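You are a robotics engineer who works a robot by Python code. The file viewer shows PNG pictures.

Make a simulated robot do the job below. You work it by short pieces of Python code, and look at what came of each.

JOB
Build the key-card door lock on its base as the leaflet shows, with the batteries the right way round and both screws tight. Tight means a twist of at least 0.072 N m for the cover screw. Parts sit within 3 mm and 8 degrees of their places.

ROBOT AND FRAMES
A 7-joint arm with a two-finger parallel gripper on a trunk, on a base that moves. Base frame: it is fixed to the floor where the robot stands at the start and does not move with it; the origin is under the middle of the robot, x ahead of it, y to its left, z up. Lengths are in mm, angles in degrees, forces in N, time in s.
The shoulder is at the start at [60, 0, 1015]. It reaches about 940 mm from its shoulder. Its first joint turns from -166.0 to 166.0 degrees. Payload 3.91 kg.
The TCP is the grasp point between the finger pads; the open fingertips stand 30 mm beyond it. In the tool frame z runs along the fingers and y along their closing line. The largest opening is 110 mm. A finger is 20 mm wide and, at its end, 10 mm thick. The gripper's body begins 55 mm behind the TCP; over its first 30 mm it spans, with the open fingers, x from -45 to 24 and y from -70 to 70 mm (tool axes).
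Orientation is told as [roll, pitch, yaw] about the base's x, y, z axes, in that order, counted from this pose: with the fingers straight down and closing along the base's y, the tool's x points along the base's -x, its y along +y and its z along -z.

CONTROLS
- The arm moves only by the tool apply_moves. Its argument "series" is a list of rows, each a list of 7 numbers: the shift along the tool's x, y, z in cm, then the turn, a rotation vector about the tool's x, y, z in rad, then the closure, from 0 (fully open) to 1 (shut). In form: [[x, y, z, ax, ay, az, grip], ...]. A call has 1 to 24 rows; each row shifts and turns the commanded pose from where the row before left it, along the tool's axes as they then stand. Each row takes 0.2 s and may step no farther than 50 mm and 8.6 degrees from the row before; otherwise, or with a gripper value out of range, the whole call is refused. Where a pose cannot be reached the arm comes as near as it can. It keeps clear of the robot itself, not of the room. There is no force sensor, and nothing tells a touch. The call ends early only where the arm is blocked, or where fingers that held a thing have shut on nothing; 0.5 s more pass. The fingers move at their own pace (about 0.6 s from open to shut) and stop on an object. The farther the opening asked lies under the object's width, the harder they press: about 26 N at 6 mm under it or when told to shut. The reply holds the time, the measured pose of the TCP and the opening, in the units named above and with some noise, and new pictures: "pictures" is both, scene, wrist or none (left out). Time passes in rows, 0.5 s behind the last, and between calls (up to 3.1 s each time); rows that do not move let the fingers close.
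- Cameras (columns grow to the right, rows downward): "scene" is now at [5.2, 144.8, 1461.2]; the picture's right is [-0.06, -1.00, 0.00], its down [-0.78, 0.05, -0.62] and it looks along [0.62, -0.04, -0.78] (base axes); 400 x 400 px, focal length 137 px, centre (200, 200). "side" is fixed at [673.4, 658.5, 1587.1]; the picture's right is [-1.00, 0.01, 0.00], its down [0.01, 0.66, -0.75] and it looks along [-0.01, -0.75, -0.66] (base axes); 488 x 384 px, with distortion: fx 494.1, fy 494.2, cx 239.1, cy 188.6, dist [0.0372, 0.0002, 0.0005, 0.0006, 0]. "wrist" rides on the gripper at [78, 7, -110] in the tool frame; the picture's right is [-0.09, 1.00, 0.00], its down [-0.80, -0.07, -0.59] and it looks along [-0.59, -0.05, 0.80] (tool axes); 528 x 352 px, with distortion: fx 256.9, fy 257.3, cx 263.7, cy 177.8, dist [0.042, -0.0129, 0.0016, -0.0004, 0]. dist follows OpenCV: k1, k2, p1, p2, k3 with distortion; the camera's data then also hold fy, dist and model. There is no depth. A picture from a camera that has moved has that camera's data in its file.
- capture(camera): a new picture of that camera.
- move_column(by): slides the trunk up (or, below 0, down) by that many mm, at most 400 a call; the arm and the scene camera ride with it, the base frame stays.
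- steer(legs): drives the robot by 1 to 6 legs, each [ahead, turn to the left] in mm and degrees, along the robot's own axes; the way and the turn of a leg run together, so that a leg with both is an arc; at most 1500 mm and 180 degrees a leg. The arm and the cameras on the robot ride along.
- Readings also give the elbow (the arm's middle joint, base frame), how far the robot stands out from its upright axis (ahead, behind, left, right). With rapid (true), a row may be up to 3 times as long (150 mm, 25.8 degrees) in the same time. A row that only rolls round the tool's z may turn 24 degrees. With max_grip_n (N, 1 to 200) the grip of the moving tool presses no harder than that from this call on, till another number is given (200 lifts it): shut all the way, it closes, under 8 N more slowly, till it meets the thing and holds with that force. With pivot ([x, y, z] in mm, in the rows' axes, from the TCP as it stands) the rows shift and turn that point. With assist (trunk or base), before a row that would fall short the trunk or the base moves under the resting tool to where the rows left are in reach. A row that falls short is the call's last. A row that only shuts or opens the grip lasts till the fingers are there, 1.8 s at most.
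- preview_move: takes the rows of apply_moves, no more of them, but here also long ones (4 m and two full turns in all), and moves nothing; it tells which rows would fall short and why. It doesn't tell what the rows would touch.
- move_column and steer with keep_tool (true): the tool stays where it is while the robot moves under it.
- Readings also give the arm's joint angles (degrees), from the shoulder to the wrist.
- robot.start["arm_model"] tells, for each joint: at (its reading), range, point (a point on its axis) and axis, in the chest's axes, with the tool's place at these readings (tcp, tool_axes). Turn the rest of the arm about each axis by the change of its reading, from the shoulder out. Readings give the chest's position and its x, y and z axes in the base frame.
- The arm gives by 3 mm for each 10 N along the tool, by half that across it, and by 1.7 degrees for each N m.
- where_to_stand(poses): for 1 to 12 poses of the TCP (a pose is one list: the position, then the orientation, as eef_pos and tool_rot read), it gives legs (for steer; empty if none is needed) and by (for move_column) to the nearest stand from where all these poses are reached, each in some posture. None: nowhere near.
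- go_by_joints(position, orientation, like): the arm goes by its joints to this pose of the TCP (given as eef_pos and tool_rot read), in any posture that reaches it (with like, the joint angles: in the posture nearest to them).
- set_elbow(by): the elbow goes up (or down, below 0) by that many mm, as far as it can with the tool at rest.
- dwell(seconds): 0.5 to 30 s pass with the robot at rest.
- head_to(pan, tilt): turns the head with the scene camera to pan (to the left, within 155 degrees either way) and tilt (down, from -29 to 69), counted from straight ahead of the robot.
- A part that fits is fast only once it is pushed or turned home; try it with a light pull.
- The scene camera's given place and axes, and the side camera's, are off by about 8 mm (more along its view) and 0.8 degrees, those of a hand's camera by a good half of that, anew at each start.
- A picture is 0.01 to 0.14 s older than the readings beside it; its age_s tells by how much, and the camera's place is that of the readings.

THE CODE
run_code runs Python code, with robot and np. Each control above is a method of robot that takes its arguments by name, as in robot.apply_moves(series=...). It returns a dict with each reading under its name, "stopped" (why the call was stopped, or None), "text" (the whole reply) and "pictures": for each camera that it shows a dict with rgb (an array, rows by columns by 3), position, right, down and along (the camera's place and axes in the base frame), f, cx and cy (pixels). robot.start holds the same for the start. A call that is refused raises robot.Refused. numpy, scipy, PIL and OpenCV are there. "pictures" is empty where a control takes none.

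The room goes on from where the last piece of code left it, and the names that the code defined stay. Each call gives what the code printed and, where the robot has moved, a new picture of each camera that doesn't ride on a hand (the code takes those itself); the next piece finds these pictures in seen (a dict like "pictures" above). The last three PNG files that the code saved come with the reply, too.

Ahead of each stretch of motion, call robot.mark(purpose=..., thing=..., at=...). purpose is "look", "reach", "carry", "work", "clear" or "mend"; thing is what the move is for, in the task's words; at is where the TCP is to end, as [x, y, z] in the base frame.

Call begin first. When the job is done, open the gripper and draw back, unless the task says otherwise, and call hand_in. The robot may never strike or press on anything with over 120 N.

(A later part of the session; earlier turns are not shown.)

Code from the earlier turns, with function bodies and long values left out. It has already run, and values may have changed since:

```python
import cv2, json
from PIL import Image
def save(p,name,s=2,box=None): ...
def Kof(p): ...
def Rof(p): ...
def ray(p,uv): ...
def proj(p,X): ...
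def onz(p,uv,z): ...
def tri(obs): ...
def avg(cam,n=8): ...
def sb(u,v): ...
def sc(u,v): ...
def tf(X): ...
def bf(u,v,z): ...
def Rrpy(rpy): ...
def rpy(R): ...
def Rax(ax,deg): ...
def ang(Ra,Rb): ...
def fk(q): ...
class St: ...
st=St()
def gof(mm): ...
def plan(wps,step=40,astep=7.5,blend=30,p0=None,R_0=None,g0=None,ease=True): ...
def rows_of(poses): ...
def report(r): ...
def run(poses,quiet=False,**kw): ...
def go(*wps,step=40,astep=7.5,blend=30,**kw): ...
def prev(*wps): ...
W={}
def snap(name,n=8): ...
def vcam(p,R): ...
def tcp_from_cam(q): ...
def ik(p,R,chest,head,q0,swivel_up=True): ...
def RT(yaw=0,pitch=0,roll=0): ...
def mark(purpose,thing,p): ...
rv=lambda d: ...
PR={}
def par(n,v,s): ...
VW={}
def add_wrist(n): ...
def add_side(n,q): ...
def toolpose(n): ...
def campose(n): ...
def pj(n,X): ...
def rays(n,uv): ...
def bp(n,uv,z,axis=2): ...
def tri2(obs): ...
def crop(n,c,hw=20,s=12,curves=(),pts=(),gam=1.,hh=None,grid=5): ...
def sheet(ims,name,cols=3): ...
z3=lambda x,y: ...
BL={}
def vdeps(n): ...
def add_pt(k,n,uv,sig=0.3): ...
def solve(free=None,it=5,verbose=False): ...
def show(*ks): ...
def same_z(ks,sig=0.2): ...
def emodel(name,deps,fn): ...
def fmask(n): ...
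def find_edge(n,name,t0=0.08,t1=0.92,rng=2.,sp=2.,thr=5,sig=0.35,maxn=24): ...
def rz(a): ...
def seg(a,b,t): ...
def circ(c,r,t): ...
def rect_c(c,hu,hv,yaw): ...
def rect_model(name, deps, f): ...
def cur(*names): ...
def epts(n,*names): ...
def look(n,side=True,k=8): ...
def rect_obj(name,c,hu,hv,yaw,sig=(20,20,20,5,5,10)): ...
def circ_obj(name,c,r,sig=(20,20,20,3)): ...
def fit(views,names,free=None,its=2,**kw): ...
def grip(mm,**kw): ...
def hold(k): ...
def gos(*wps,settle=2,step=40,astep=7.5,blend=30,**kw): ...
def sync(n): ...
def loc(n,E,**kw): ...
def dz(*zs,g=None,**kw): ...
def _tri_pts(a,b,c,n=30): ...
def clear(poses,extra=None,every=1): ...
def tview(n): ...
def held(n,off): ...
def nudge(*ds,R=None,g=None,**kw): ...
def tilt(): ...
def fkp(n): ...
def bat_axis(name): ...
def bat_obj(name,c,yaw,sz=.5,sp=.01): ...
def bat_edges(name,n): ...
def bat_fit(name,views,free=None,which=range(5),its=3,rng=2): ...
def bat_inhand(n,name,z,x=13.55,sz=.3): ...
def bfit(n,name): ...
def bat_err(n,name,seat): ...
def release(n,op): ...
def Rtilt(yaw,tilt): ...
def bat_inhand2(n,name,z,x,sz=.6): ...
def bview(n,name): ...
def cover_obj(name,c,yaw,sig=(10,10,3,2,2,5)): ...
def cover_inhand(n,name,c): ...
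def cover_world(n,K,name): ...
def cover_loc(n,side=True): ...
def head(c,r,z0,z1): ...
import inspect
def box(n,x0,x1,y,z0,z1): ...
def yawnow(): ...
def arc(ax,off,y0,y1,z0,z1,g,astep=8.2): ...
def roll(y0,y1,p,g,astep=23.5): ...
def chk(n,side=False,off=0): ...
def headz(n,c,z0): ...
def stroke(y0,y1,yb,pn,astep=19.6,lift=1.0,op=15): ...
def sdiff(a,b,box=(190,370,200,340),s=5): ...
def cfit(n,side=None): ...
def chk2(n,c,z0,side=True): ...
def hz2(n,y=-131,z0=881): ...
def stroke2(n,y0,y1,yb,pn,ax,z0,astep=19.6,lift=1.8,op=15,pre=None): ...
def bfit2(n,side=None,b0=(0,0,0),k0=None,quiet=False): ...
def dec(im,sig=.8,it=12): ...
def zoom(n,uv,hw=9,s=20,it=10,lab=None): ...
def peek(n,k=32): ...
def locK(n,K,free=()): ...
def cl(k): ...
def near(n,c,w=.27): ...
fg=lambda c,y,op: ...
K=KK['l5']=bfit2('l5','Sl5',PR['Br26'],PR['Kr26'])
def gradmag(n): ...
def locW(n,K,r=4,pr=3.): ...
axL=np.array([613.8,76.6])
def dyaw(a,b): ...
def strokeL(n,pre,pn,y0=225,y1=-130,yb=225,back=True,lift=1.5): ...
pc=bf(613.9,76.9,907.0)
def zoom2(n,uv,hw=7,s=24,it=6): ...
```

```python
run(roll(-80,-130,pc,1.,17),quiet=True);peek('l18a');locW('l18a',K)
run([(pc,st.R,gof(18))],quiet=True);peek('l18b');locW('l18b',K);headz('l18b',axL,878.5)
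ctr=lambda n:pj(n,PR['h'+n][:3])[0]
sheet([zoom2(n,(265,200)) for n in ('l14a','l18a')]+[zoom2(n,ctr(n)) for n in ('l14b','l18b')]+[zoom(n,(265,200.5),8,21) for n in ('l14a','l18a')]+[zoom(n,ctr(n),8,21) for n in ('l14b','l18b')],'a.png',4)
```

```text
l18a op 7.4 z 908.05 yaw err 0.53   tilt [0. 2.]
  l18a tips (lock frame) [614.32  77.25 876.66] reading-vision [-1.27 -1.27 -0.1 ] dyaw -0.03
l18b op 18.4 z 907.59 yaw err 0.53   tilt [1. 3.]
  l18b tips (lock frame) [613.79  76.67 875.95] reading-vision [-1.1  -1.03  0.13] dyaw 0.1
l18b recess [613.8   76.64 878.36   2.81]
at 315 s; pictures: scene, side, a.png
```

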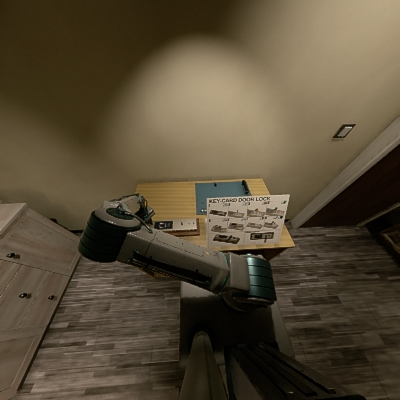

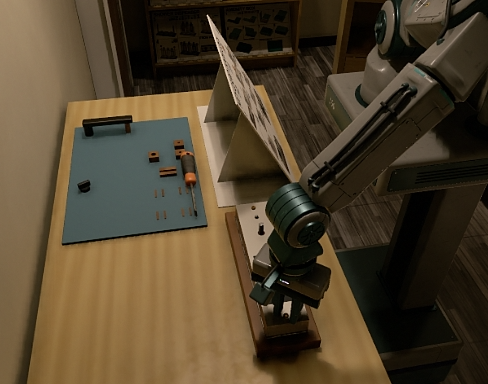

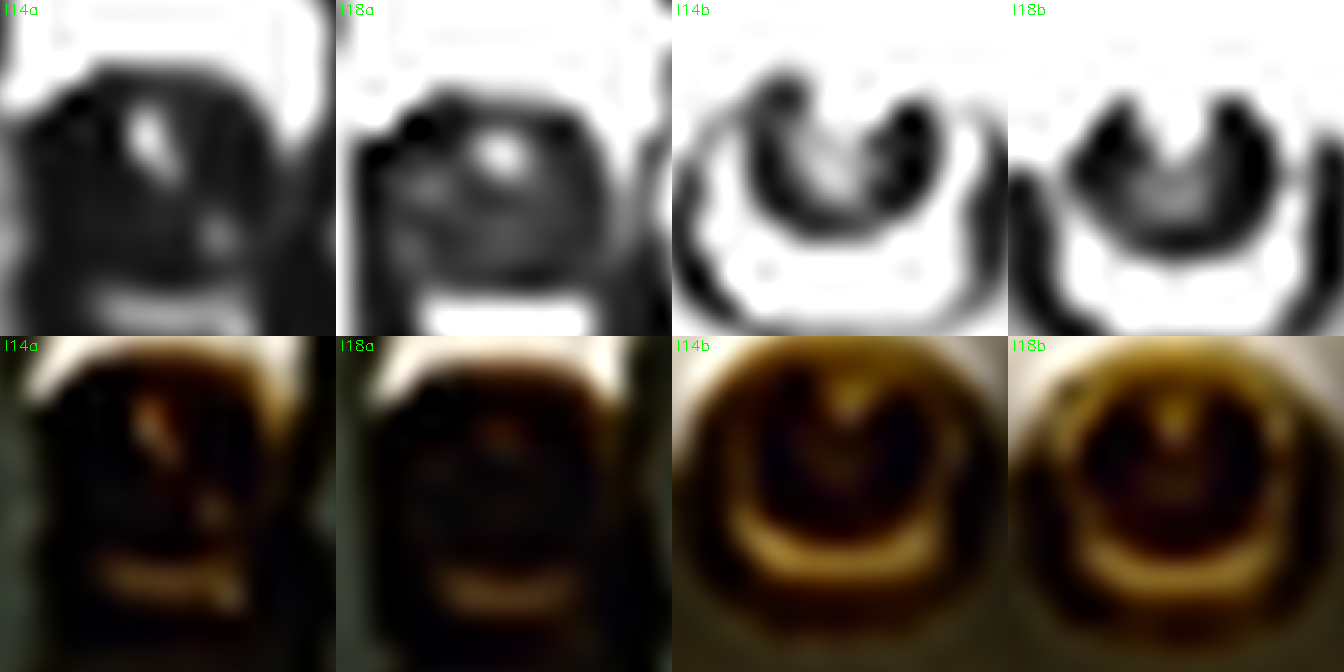

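```python
pn=bf(613.9,76.8,906.9);up=pn+[0,0,1.8]
run([(up,RT(-122),st.g)]+roll(-122,217,up,st.g)+[(pn,RT(225),st.g)],quiet=True);peek('l18');t=locW('l18',K);headz('l18',axL,878.3)
c=tf(st.p);d=np.clip((axL-t[:2])*.6,-.8,.8);pc=bf(*(c[:2]+d),906.9-np.clip(t[2]-875.5,0,1.2));print(tf(pc))
run([(pc,st.R,st.g),(pc,st.R,1.)]+roll(225,10,pc,1.,15.5),quiet=True);peek('l19');locW('l19',K)
run(roll(10,-20,pc,1.,15),quiet=True);peek('l20');locW('l20',K)
sheet([zoom2('l18',ctr('l18'))]+[zoom2(n,(265,200.3)) for n in ('l19','l20')]+[zoom('l18',ctr('l18'),8,21)]+[zoom(n,(265,200.5),8,21) for n in ('l19','l20')],'a.png',3)
```

```text
l18 op 18.4 z 908.37 yaw err 0.9   tilt [1. 3.]
  l18 tips (lock frame) [613.88  77.09 876.92] reading-vision [-1.45  0.48 -0.04] dyaw -0.19
l18 recess [613.8   76.25 877.84   2.8 ]
[613.85  76.5  905.7 ]
l19 op 8.0 z 908.49 yaw err 0.52   tilt [0. 2.]
  l19 tips (lock frame) [613.88  77.02 876.77] reading-vision [-0.49  0.25  0.22] dyaw -0.13
l20 op 7.8 z 907.69 yaw err 0.56   tilt [0. 0.]
  l20 tips (lock frame) [614.23  76.94 875.74] reading-vision [-0.65 -0.17  0.44] dyaw -0.22
at 324 s; pictures: scene, side, a.png
```

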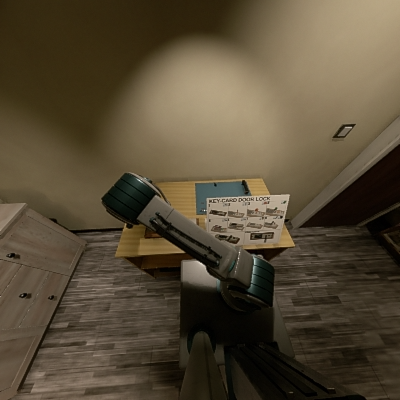

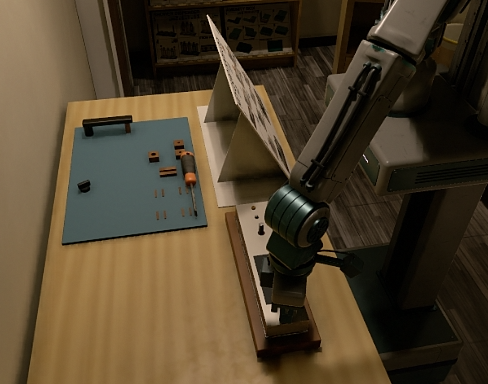

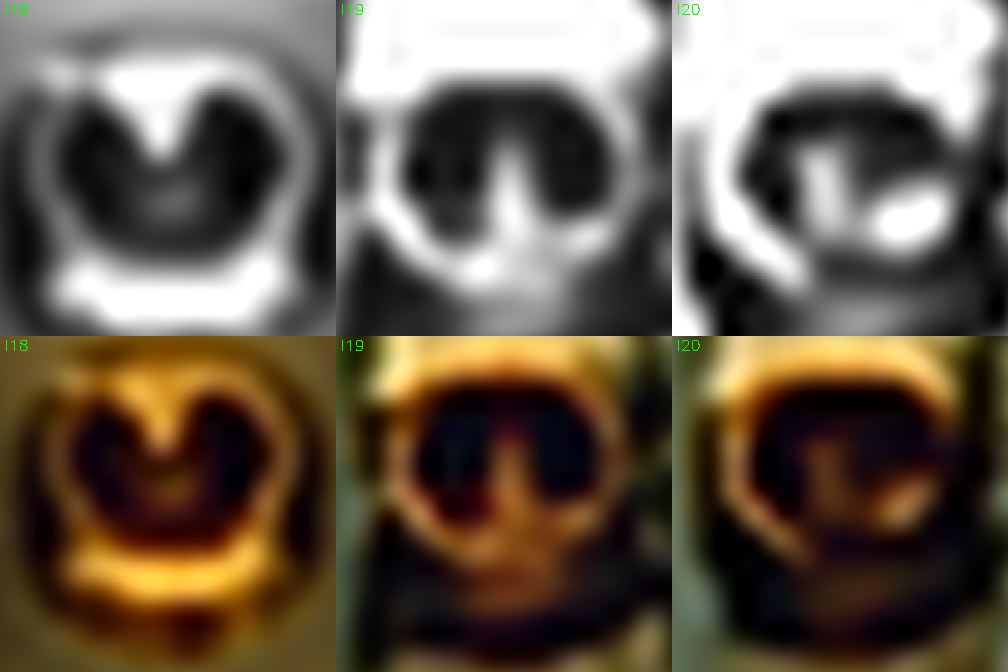

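```python
def qavg(k=12): return np.mean([robot.capture(camera='side')['joint angles'] for i in range(k)],0)
for a in('l11','l12','l13','l14','l18'): print(a,(np.array(W[a+'b']['rd']['joint angles'])-W[a+'a']['rd']['joint angles']).round(1))
qa=qavg()
mark('clear','left cover screw',pc+[0,0,15])
run([(pc,st.R,gof(22))],quiet=True);peek('l21');locW('l21',K);qb=qavg();print('dq',(qb-qa).round(2),'dyaw',dyaw('l20','l21').round(2));headz('l21',axL,879.5)
sheet([zoom2('l20',(265,200.3)),zoom2('l21',ctr('l21')),zoom('l21',ctr('l21'),8,21),crop('l21',(*axL,878),14,12,gam=.7)],'a.png',4)
```

```text
l11 [-0.1 -0.1 -0.1  0.  -0.1  0.1  0. ]
l12 [ 0.3  0.   0.   0.   0.   0.  -0.1]
l13 [ 0.1  0.1  0.  -0.4 -0.2  0.1 -0.1]
l14 [-0.1  0.2 -0.2 -0.3 -0.6  0.4  0.1]
l18 [0.  0.  0.1 0.1 0.  0.  0. ]
Traceback (most recent call last):
  File "code157", line 3, in <module>
    qa=qavg()
  File "code157", line 1, in qavg
    def qavg(k=12): return np.mean([robot.capture(camera='side')['joint angles'] for i in range(k)],0)
                                    ~~~~~~~~~~~~~~~~~~~~~~~~~~~~^^^^^^^^^^^^^^^^
KeyError: 'joint angles'
at 324 s; pictures: none, as the robot has not moved
```

```python
qa=np.array(st.last['joint angles'])
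mark('clear','left cover screw',pc+[0,0,15])
run([(pc,st.R,gof(22))],quiet=True);peek('l21');locW('l21',K);qb=np.array(st.last['joint angles']);print('dq',(qb-qa).round(2),'dyaw',dyaw('l20','l21').round(2));headz('l21',axL,879.5)
sheet([zoom2('l20',(265,200.3)),zoom2('l21',ctr('l21')),zoom('l21',ctr('l21'),8,21),crop('l21',(*axL,878),14,12,gam=.7)],'a.png',4)
```

```text
l21 op 21.3 z 907.77 yaw err 0.41   tilt [-1.  2.]
  l21 tips (lock frame) [614.2   77.54 875.84] reading-vision [-0.66 -0.26  0.44] dyaw -0.26
dq [0.  0.1 0.  0.  0.1 0.  0.1] dyaw -0.19
l21 recess [613.8   77.26 880.74   2.63]
at 325 s; pictures: scene, side, a.png
```

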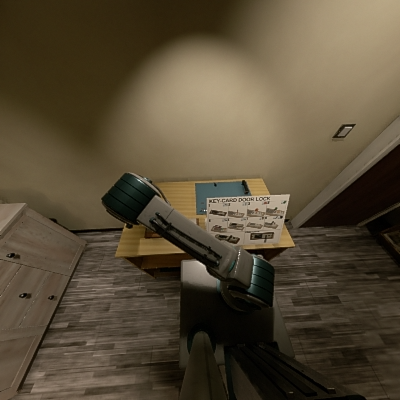

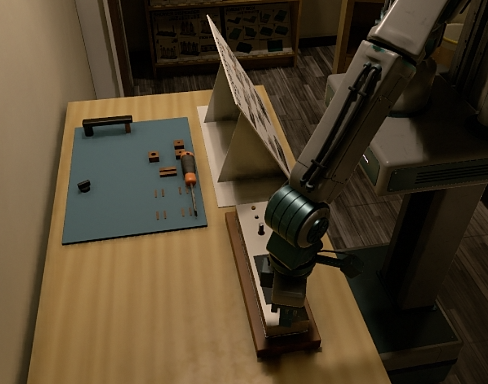

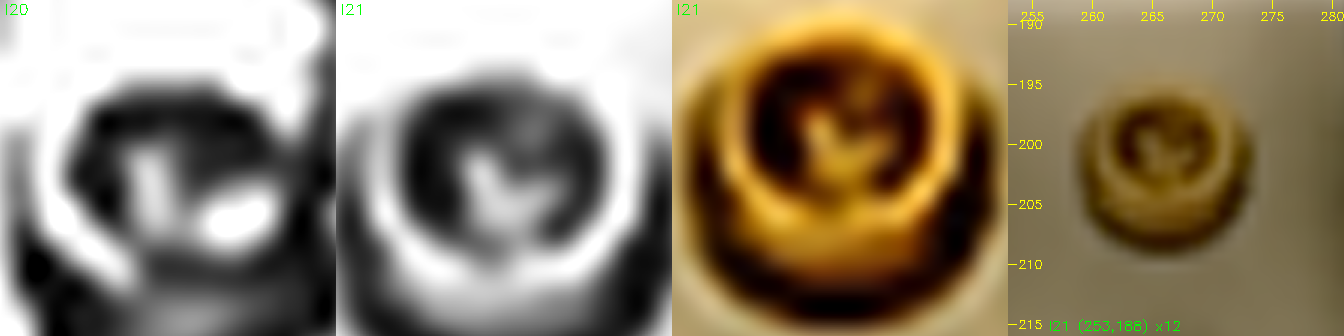

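```python
ns=['l18','l18b','l19','l20','l21','l18a']
circ_obj('hL2',(614.3,76.8,879.6),2.7);par('hbL2',[875.7,4.4],(3,.05));emodel('hbL2',['hbL2','hL2'],lambda t:circ((*PR['hL2'][:2],PR['hbL2'][0]),PR['hbL2'][1],t))
for n in ns: BL.pop((n,'h'+n),None)
for it in range(3):
    for n in ns:
        if n in('l18','l19','l21'): find_edge(n,'hL2',0,.96,rng=1.2,sp=1,thr=2)
        if n in('l18','l18b','l21'): find_edge(n,'hbL2',*near(n,PR['hL2']),rng=1.2,sp=1,thr=2)
    solve(['hL2','hbL2']+[a+n for n in ns for a in('dp_','dr_')])
show('hL2','hbL2')
sheet([crop(n,(*axL,878),12,15,gam=.6,curves=cur('hL2','hbL2')) for n in ns],'a.png',3)
```

```text
hL2 [614.41  76.97 879.64   2.72] +- [0.04 0.05 0.11 0.04]
hbL2 [875.83   4.45] +- [0.14 0.04]
at 325 s; pictures: a.png
```

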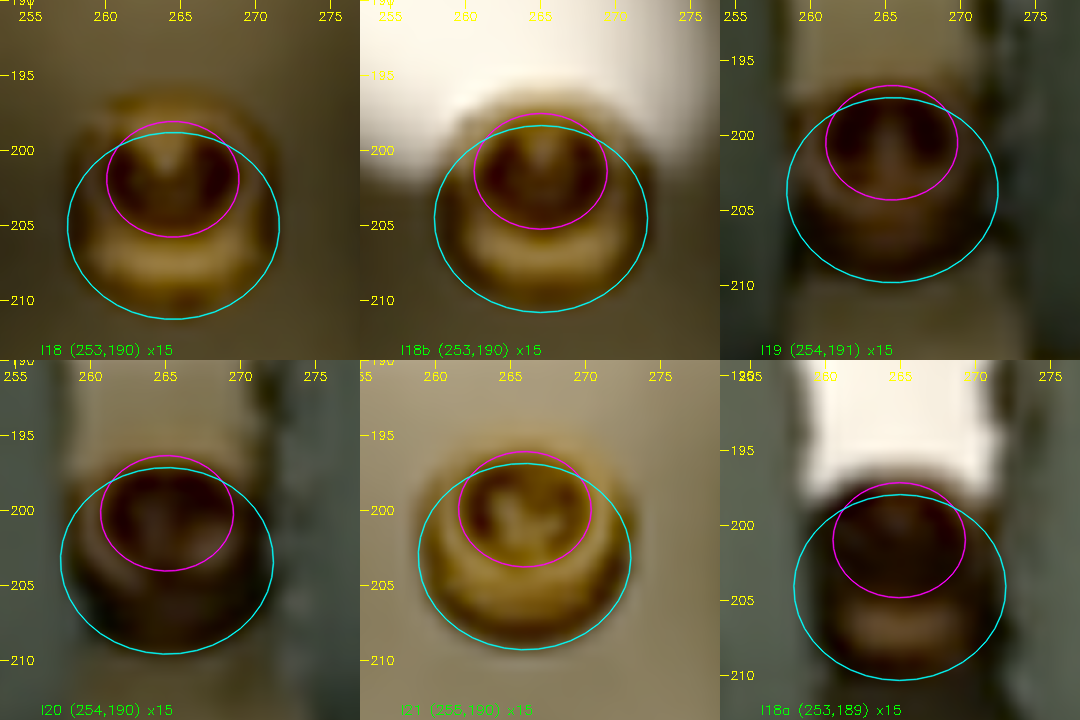

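```python
mark('look','left cover screw',pc+[0,0,3])
c=tf(pc);p1=bf(c[0],c[1]-.3,908.9)
run([(p1,st.R,gof(15)),(p1,st.R,gof(15)),(p1,st.R,1.)],quiet=True);peek('l22',16);t0=locW('l22',K)
z0=VW['l22']['p'][2]
if t0[2]>876.6:
    for i,dd in enumerate((6.5,9)):
        dz(z0-dd+1,z0-dd,quiet=True);n='l%d'%(23+i);peek(n,16);t=locW(n,K)
        if t0[2]-t[2]>.8: break
sheet([crop('T'+n,(265,202),12,15,gam=.5) for n in('l22','l23','l24') if n in VW],'a.png',3)
```

```text
l22 op 7.3 z 910.01 yaw err 0.47   tilt [2. 5.]
  l22 tips (lock frame) [614.83  76.68 877.64] reading-vision [-0.59 -0.16  0.87] dyaw -0.28
l23 op 7.3 z 909.7 yaw err 0.46   tilt [-4. -2.]
  l23 tips (lock frame) [614.87  76.71 877.26] reading-vision [-0.55 -0.2   0.93] dyaw -0.3
l24 op 7.3 z 908.98 yaw err 0.36   tilt [-5. -4.]
  l24 tips (lock frame) [614.84  76.66 876.73] reading-vision [-1.47 -0.35  0.75] dyaw -0.22
at 327 s; pictures: scene, side, a.png
```

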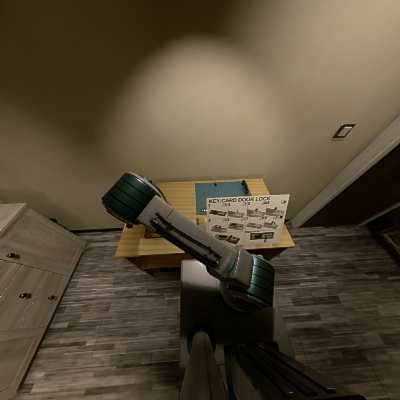

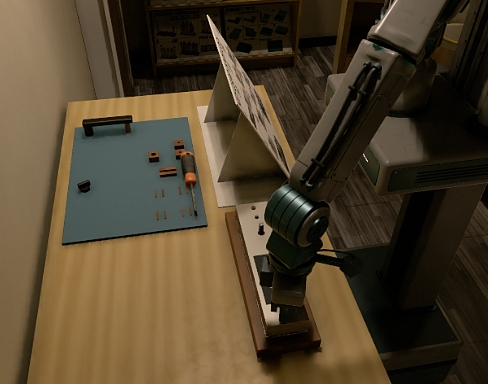

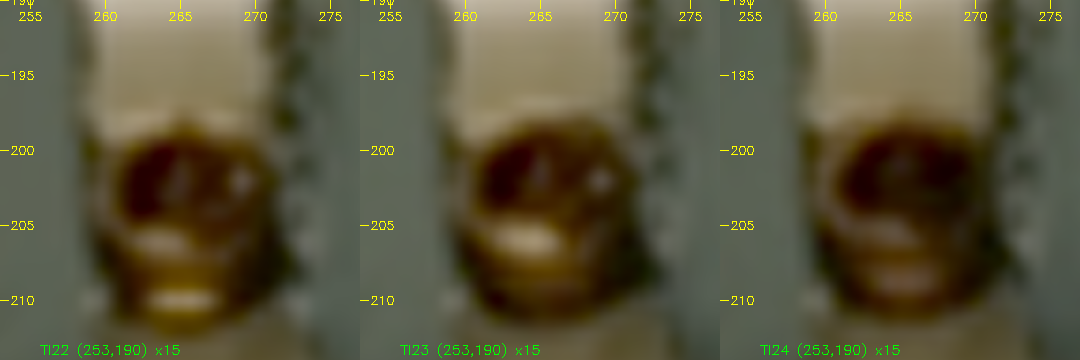

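```python
peek('l24c',16);t1=locW('l24c',K)
dz(z0-12,quiet=True);peek('l25',16);t=locW('l25',K);print(st.last['time_s'],tf(st.p))
for n in('l20','l21','l22','l23','l24','l24c','l25'): print(n,W[n]['rd']['time_s'],held(n,(0,0,-31.5)),VW[n]['p'][2].round(2),W[n]['rd']['joint angles'],W[n]['rd']['chest position'])
sheet([crop('T'+n,(265,202),12,15,gam=.5) for n in('l20','l22','l24','l25') if n in VW],'a.png',4)
```

```text
l24c op 7.3 z 908.98 yaw err 0.36   tilt [-5. -4.]
  l24c tips (lock frame) [614.83  76.67 876.72] reading-vision [-1.46 -0.36  0.75] dyaw -0.21
l25 op 7.3 z 908.66 yaw err 0.4   tilt [-10. -10.]
  l25 tips (lock frame) [614.83  76.68 876.54] reading-vision [-1.42 -0.62  0.63] dyaw -0.25
327.1 [613.85  76.2  898.01]
l20 323.9 [614.23  76.93 875.74] 907.69 [-64.9, 52.4, -20.3, 94.5, 26.7, 37.8, 50.3] [264.8, -309.1, 1164.0]
l21 324.5 [614.2   77.52 875.86] 907.77 [-64.9, 52.5, -20.3, 94.5, 26.8, 37.8, 50.4] [264.7, -308.9, 1164.0]
l22 325.7 [614.83  76.68 877.64] 910.01 [-64.9, 52.2, -20.3, 94.5, 26.6, 38.0, 50.4] [264.9, -308.6, 1164.0]
l23 326.2 [614.87  76.71 877.26] 909.7 [-64.8, 52.4, -20.3, 94.3, 26.6, 38.0, 50.4] [264.4, -309.4, 1164.3]
l24 326.7 [614.84  76.66 876.73] 908.98 [-64.9, 52.4, -20.3, 94.4, 26.6, 37.8, 50.4] [264.5, -309.6, 1164.5]
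l24c 326.7 [614.83  76.67 876.72] 908.98 [-64.9, 52.4, -20.3, 94.4, 26.6, 37.8, 50.4] [264.5, -309.6, 1164.5]
l25 327.1 [614.83  76.68 876.54] 908.66 [-64.9, 52.5, -20.2, 94.4, 26.7, 37.6, 50.5] [264.1, -309.2, 1165.5]
at 327 s; pictures: scene, side, a.png
```

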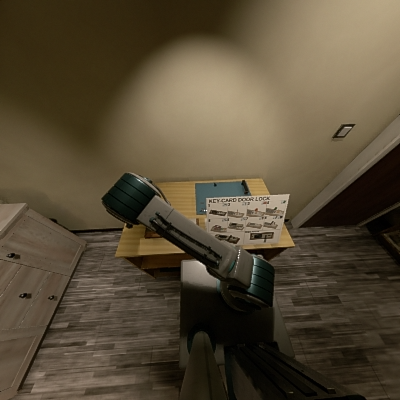

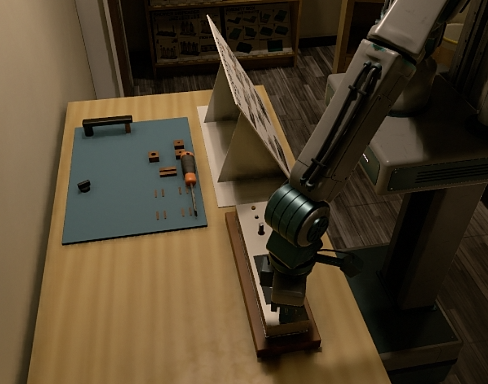

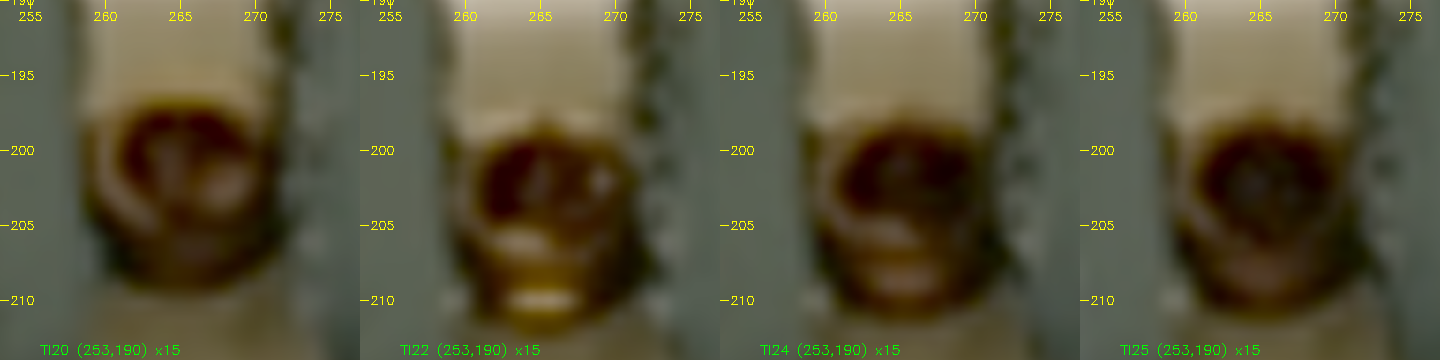

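```python
c=tf(st.p);mark('clear','left cover screw',bf(c[0],c[1],912))
run([(bf(c[0],c[1],904),st.R,1.),(bf(c[0],c[1],907.5),st.R,1.),(bf(c[0],c[1],907.5),st.R,gof(24))]);peek('l26');locW('l26',K);headz('l26',(614.4,77),879.6)
sheet([zoom2('l21',ctr('l21')),zoom2('l26',ctr('l26')),zoom('l21',ctr('l21'),8,21),zoom('l26',ctr('l26'),8,21)],'a.png',4)
def sees(X):
    out=[]
    for n in VW:
        if VW[n]['kind']=='w' and n[0]!='T':
            o,R=campose(n);X=np.array(X,float);uv=pj(n,X)[0];Xc=(X-o)@R
            if Xc[2]>0 and np.hypot(*Xc[:2])/Xc[2]<1.3 and 5<uv[0]<523 and 5<uv[1]<347 and fmask(n)[int(uv[1]),int(uv[0])]: d=o-X;out.append(n);print(n,uv.round(),np.linalg.norm(d).round(),'az',np.degrees(np.arctan2(d[1],d[0])).round(),'el',np.degrees(np.arcsin(d[2]/np.linalg.norm(d))).round())
    return out
print('lever');lv=sees((960,-584.5,860));print('knob');kv=sees((969,-375,840))
```

```text
t 328.3 uvz [613.05  76.2  909.  ] err [-0.8 -0.   1.5] rot [0.0, 0.3, -9.6] aerr 0.50 open 24.5 q [-64.6, 52.1, -20.0, 94.8, 26.7, 37.9, 50.2] elb [ 414.  -66. 1371.] chest [ 206.54 -350.69 1164.2 ]  
l26 op 24.5 z 908.83 yaw err 0.42   tilt [1. 3.]
  l26 tips (lock frame) [613.54  76.25 876.94] reading-vision [-0.65 -0.25  0.39] dyaw -0.32
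l26 recess [614.4   76.98 879.49   2.66]
lever
leaf1 [314. 234.] 728.0 az 170.0 el 21.0
trav2 [312. 140.] 654.0 az 162.0 el 45.0
trav3 [316. 180.] 576.0 az 156.0 el 54.0
sp1 [335. 144.] 424.0 az 153.0 el 45.0
knob
leaf1 [237. 245.] 738.0 az -173.0 el 22.0
trav2 [228. 146.] 662.0 az -172.0 el 47.0
trav3 [221. 189.] 585.0 az -167.0 el 56.0
sp1 [204. 157.] 429.0 az -165.0 el 48.0
e1 [295. 290.] 177.0 az 84.0 el 79.0
e2 [326. 288.] 147.0 az 54.0 el 78.0
e3 [331. 283.] 134.0 az 50.0 el 77.0
k1 [141. 306.] 186.0 az 148.0 el 66.0
k2 [118. 301.] 159.0 az 150.0 el 62.0
at 328 s; pictures: scene, side, a.png
```

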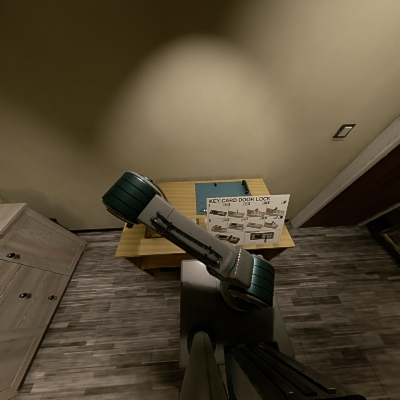

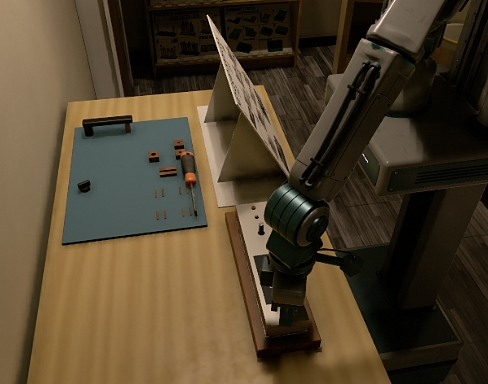

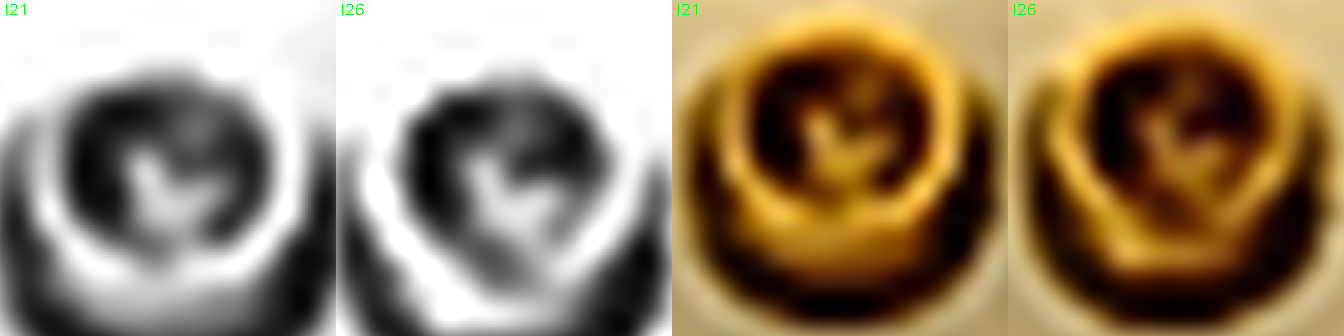

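```python
sheet([crop(n,(920,-584.5,855),36,9,gam=.55,hh=26) for n in('Sl4','trav3','sp1','leaf1')],'a.png',2)
sheet([crop(n,(969,-375,840),40 if n[0] in 'ek' else 20,6 if n[0] in 'ek' else 12,gam=.55) for n in('e1','e2','k1','k2','sp1','Sl4')],'b.png',3)
Image.fromarray(cv2.resize(VW['leaf2']['img'],None,fx=2.6,fy=2.6,interpolation=cv2.INTER_CUBIC)).save('c.png')
print(list(W.keys())[:10])
```

```text
['leaf1', 'leaf2', 'trav', 'trav2', 'trav3', 'sp1', 'sp2', 'sp3', 'sp4', 'sp5']
at 328 s; pictures: a.png, b.png, c.png
```

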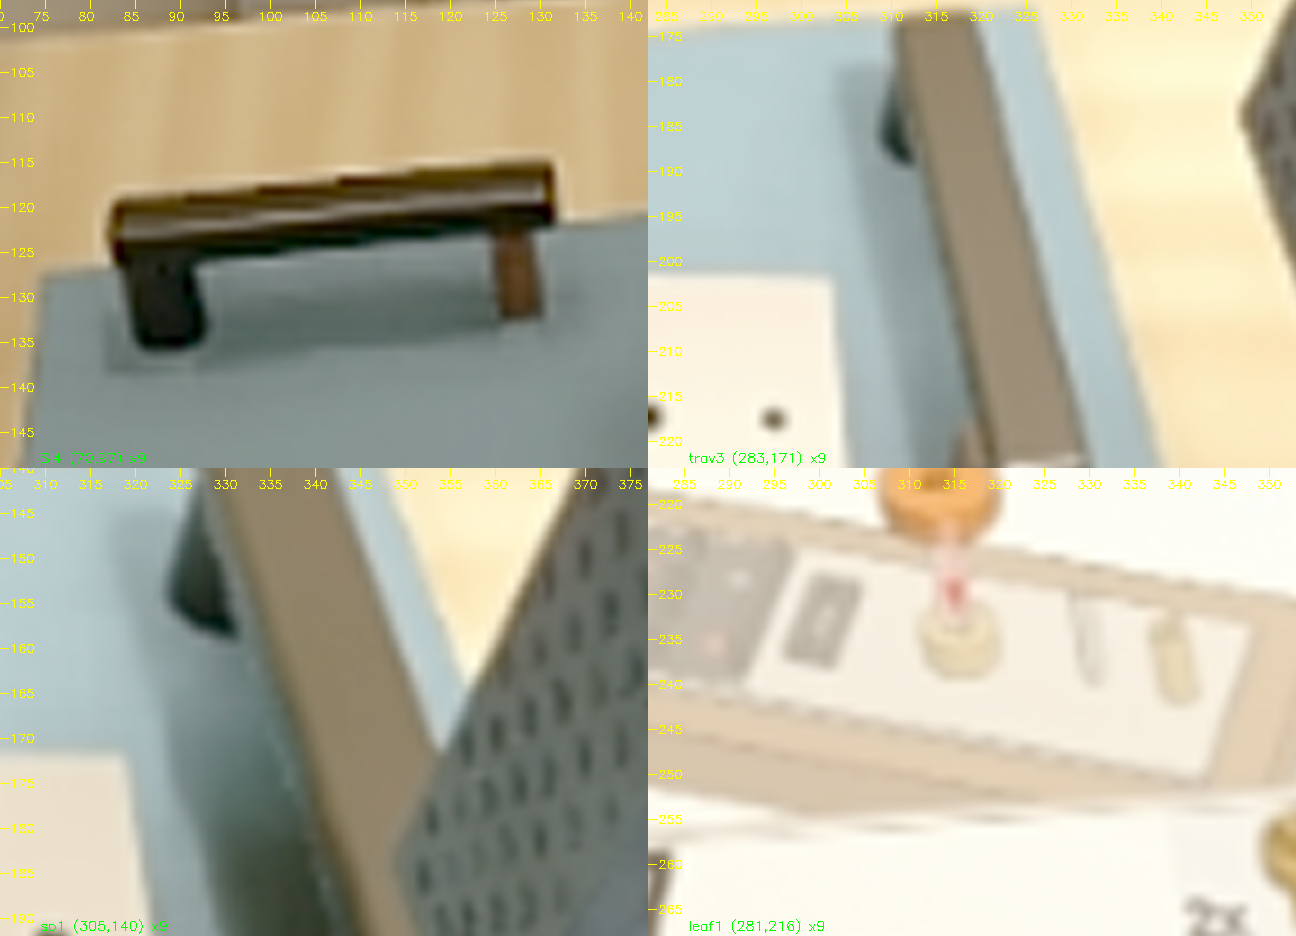

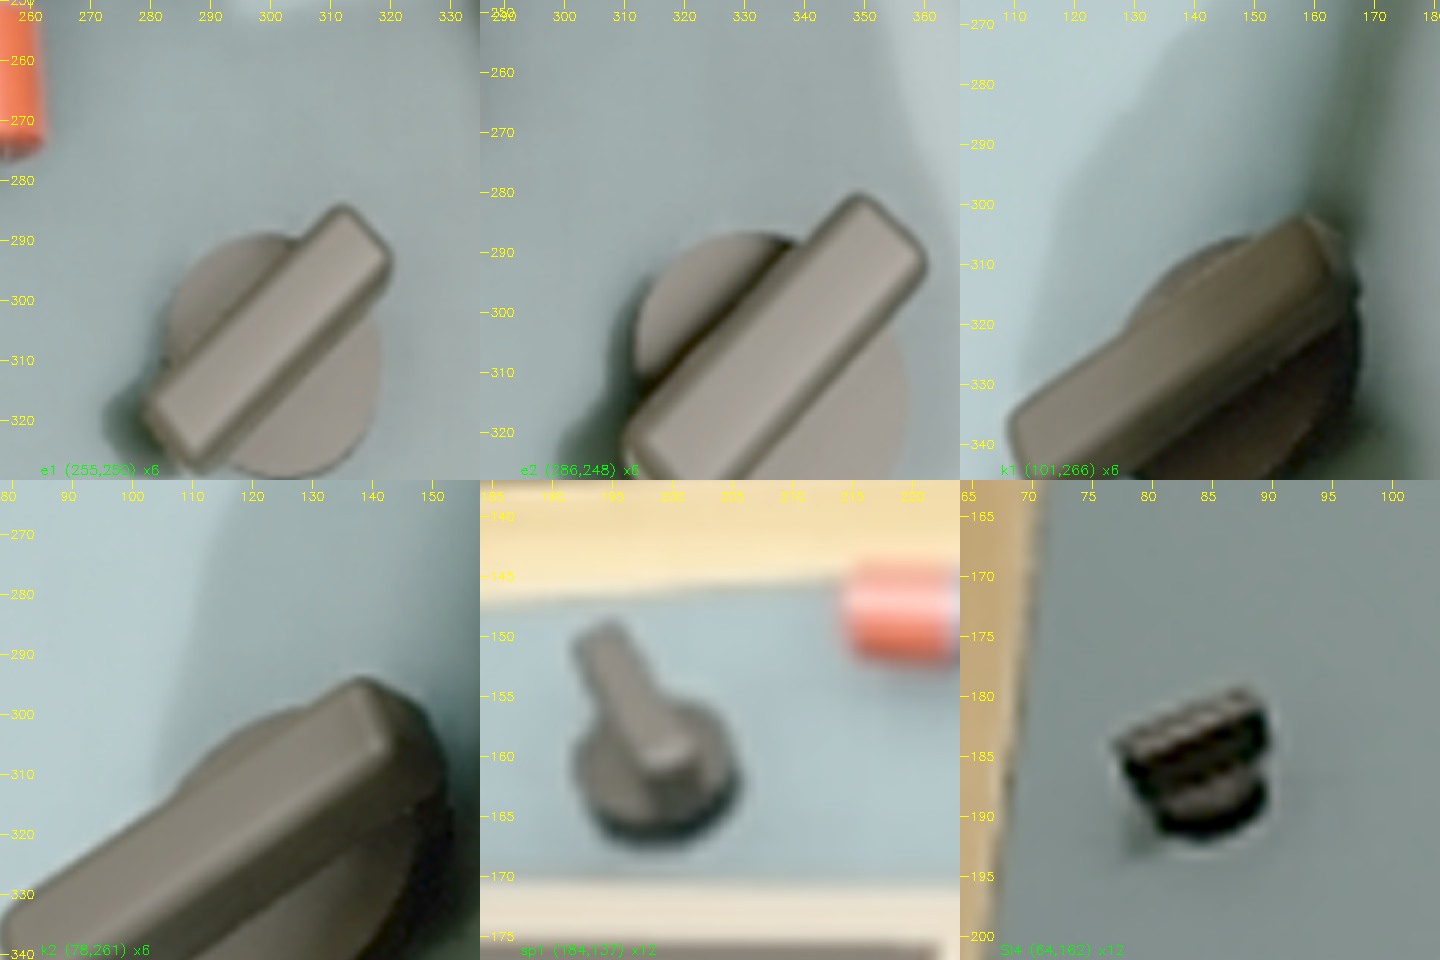

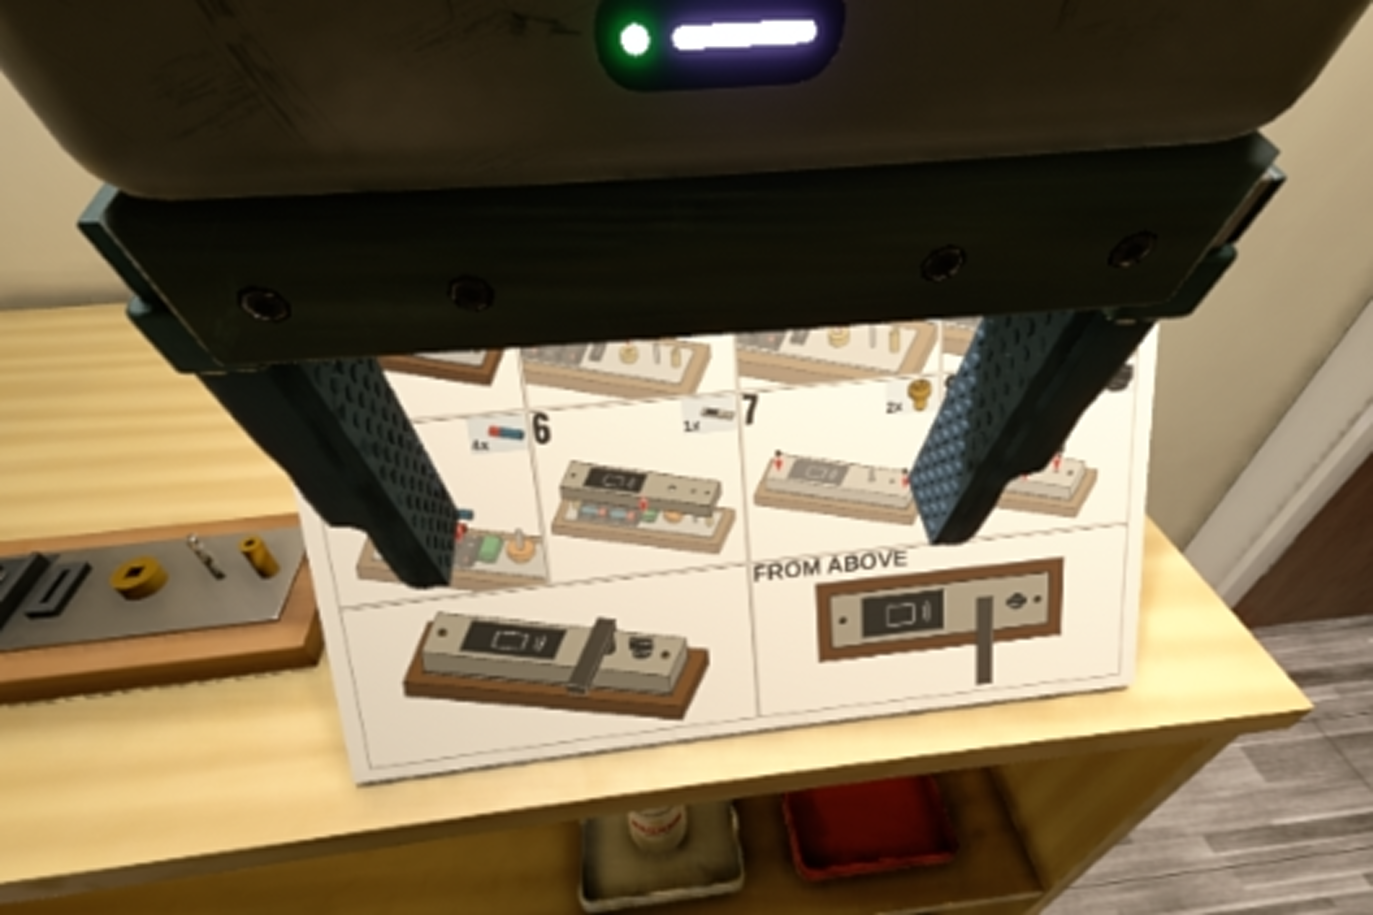

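```python
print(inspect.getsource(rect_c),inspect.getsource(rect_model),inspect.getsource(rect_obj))
# knob
print(tri2({'e1':(299.8,306),'e2':(335,307),'k1':(136,326),'sp1':(196.8,155.3)}))
print(tri2({'e1':(316.5,288.3),'e2':(355,286),'k1':(160.5,306)}),tri2({'e1':(283.5,323),'k1':(112,343)}))
def knob_obj(name,c,yaw,sig=(10,10,.3,.1,.1,10)):
    par(name,[*c,0,0,yaw],sig)
    def X(L): q=PR[name];return q[:3]+np.array(L,float)@(rv([q[3],q[4],0])@rz(q[5])).T
    E={'top':rect_model(name+'t',[name,'NS'],lambda:X(rect_c((0,0,PR['NS'][2]),PR['NS'][0],PR['NS'][1],0))),'X':X}
    emodel(name+'c',[name,'NS'],lambda t:X(circ((0,0,PR['NS'][4]),PR['NS'][3],t)));emodel(name+'b',[name,'NS'],lambda t:X(circ((0,0,0),PR['NS'][3],t)));return E
par('NS',[15,3.6,22,11.5,8],3)
X0=tri2({'e1':(299.8,306),'e2':(335,307),'k1':(136,326),'sp1':(196.8,155.3)})[0]
N=knob_obj('N0',(X0[0],X0[1],825.9),32)
kv=('e1','e2','e3','k1','k2','sp1','trav3','Sl4')
sheet([crop(n,(X0[0],X0[1],838),44 if n[0] in 'ek' else 16,4 if n[0] in 'ek' else 11,gam=.55,curves=cur(*N['top'],'N0c','N0b')) for n in kv],'a.png',4)
sheet([crop('l1',(40,105),40,9,gam=.6,hh=30),crop('l2',(40,90),40,9,gam=.6,hh=30),crop('l4',(60,110),40,9,gam=.6,hh=30),crop('r4',(380,130),40,9,gam=.6,hh=30)],'b.png',2)
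```

```text
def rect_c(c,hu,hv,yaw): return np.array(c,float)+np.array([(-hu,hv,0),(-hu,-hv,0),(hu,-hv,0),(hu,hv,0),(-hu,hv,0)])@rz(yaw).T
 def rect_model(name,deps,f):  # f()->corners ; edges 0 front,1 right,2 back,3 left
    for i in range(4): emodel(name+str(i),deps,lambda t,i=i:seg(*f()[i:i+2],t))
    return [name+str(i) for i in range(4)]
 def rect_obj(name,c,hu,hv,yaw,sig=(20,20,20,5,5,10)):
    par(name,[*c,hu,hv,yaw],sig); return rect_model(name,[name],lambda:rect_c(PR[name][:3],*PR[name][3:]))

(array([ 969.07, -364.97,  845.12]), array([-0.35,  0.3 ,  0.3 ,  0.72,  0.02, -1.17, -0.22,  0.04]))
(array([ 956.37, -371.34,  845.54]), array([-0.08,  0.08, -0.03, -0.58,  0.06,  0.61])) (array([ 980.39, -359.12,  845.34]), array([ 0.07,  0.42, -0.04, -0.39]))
at 328 s; pictures: a.png, b.png
```

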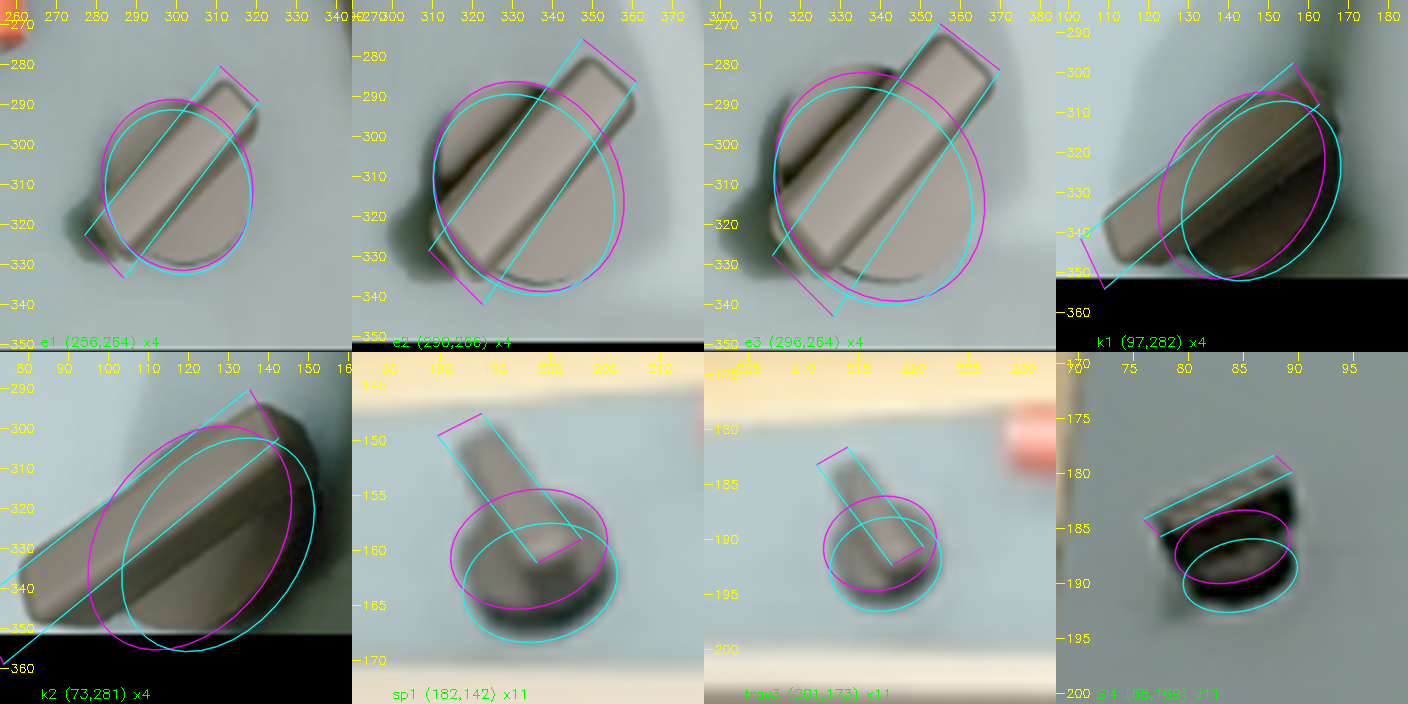

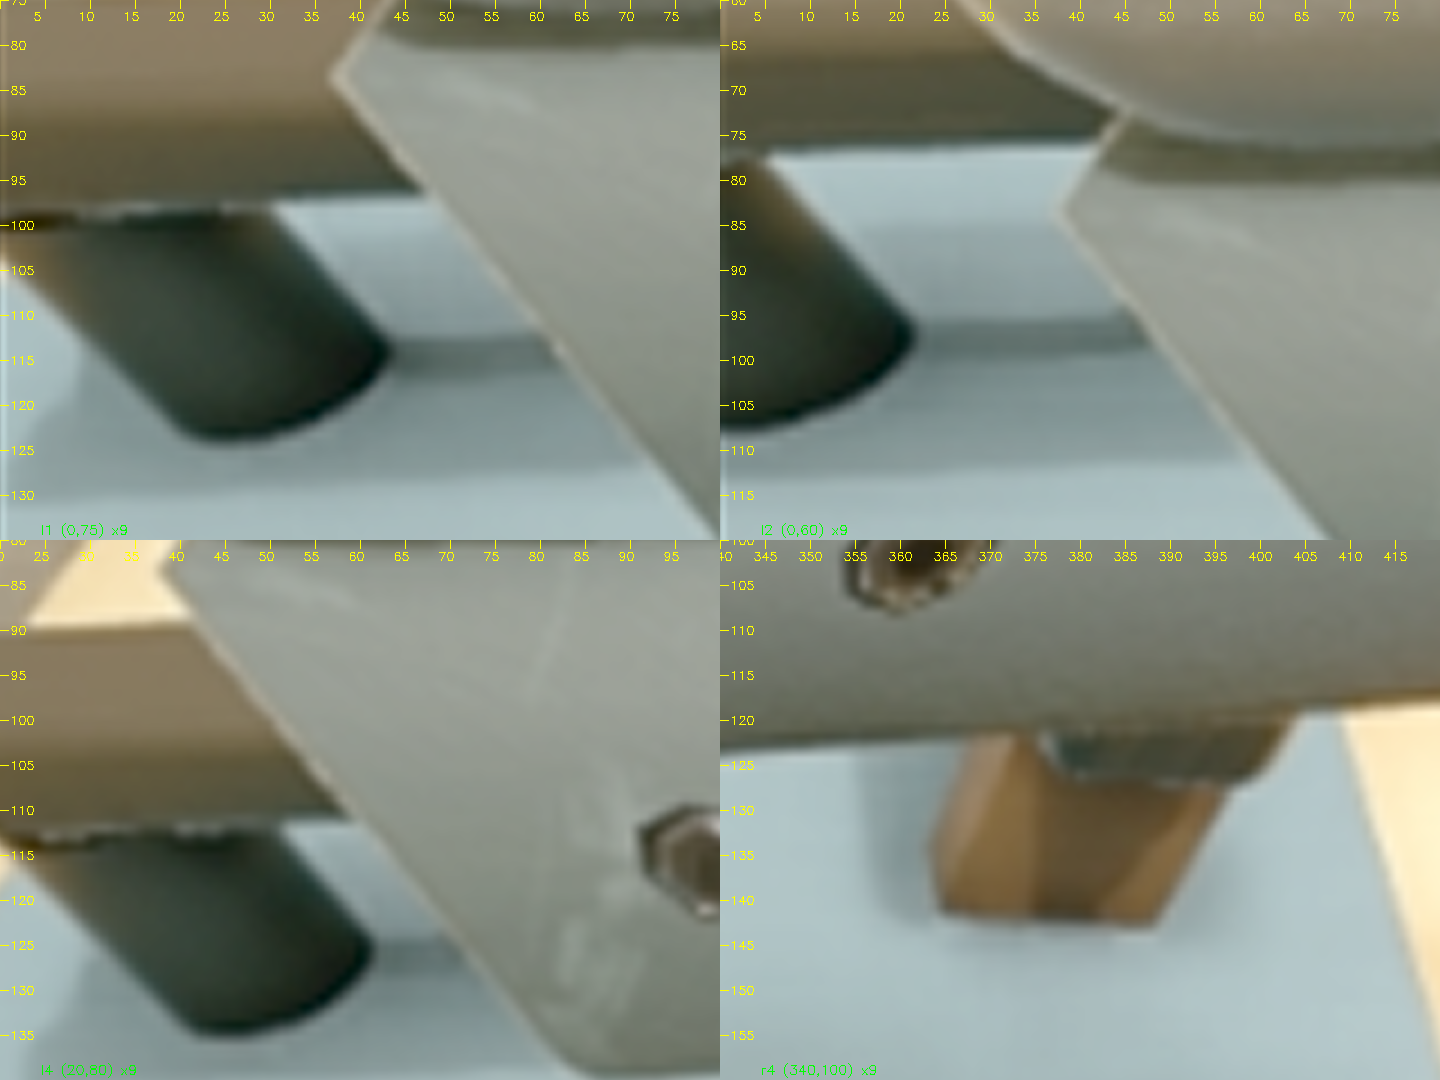

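```python
PR['N0'][:2]=[968.4,-365.2];PR['N0'][5]=27;PR['NS'][:]=[14,3.8,19,11,8]
for it in range(3):
    for n in('e1','e2','e3','k1','k2','sp1'):
        for k in N['top']:
            if n[0]=='k' and k[-1] in '03': continue
            find_edge(n,k,.12,.88,rng=2-.4*it,thr=3)
        if n[0]=='e': find_edge(n,'N0c',0,.98,rng=1.5,maxn=50,thr=3)
        else: find_edge(n,'N0b',*near(n,PR['N0'],.22),rng=1.5,thr=3);find_edge(n,'N0c',*(np.array(near(n,PR['N0'],.12))+.42),rng=1.5,thr=3)
    solve(['N0','NS'])
show('N0','NS')
sheet([crop(n,(X0[0],X0[1],838),44 if n[0] in 'ek' else 16,4 if n[0] in 'ek' else 11,gam=.55,curves=cur(*N['top'],'N0c','N0b')) for n in kv],'a.png',4)
par('LS',[9.5,114,11,8,30,42],(1.5,3,2,1.5,3,3))
def lever_obj(name,c,rot=(0,0,0),sig=(10,10,.3,.1,.3,3),Wf=None,wd=()):
    if c is not None: par(name,[*c,*rot],sig)
    tag=name if Wf is None else name+'@'+wd[0];dep=[name,'LS',*wd]
    def X(L):
        q=PR[name];Y=q[:3]+np.array(L,float)@(rv([q[3],q[4],0])@rz(q[5])).T;return Y if Wf is None else Wf(Y)
    def rc(z): r,a,b,w,z0,z1=PR['LS'];return X(rect_c(((b-a)/2,0,PR['LS'][z]),(a+b)/2,w,0))
    E={'top':rect_model(tag+'t',dep,lambda:rc(5)),'bot':rect_model(tag+'u',dep,lambda:rc(4)),'X':X,'hub':tag+'h','tag':tag,'dep':dep}
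    emodel(tag+'h',dep,lambda t:X(circ((0,0,0),PR['LS'][0],t)));return E
def lever_edges(n,L,rng=1.5,hub=True):
    X=L['X'];o=campose(n)[0];O=X((0,0,0));A=X(np.eye(3))-O;d=A@(o-O);a=np.arctan2(d[1],d[0]);w=PR['LS'][3]
    ks=[L['bot'][3] if d[1]>w else L['top'][3],L['bot'][1] if d[1]<-w else L['top'][1],L['bot'][0] if d[0]<-PR['LS'][1] else L['top'][0],L['bot'][2] if d[0]>PR['LS'][2] else L['top'][2]]
    for i,k in enumerate(ks): find_edge(n,k,*((.03,.97) if i<2 else (.2,.8)),rng=rng,maxn=50)
    if hub:
        find_edge(n,L['hub'],a/2/np.pi-.23,a/2/np.pi+.23,rng=rng,sp=1.5)
        for s in(1,-1):
            k=L['tag']+'s%d'%s+n;emodel(k,L['dep'],lambda t,s=s:X(PR['LS'][0]*np.array([np.cos(a+s*np.pi/2),np.sin(a+s*np.pi/2),0])+np.outer(t,[0,0,20])));find_edge(n,k,rng=rng,sp=1.5)
L0=lever_obj('L0',(968.5,-584.5,825.9))
for n in('l1','l2','l4'):
    fmask(n);print([k for k in VW[n]])
sheet([crop('l1',(40,105),40,8,gam=.6,hh=30,curves=cur('L0h',*L0['top'],*L0['bot'])),crop('l4',(60,110),40,8,gam=.6,hh=30,curves=cur('L0h',*L0['top'],*L0['bot']))]+[crop(n,(925,-584.5,855),40,8,gam=.55,hh=30,curves=cur('L0h',*L0['top'],*L0['bot'])) for n in('Sl4','trav3')],'b.png',2)
```

```text
N0 [ 968.64 -365.17  826.12   -0.1    -0.06   25.7 ] +- [0.03 0.03 0.19 0.09 0.09 0.14]
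NS [14.15  3.82 18.87 11.17  7.12] +- [0.04 0.02 0.21 0.02 0.24]
['kind', 'img', 'K', 'd', 'p', 'R', 'op', 'mask', 'spl']
['kind', 'img', 'K', 'd', 'p', 'R', 'op', 'mask', 'spl']
['kind', 'img', 'K', 'd', 'p', 'R', 'op', 'mask']
at 328 s; pictures: a.png, b.png
```

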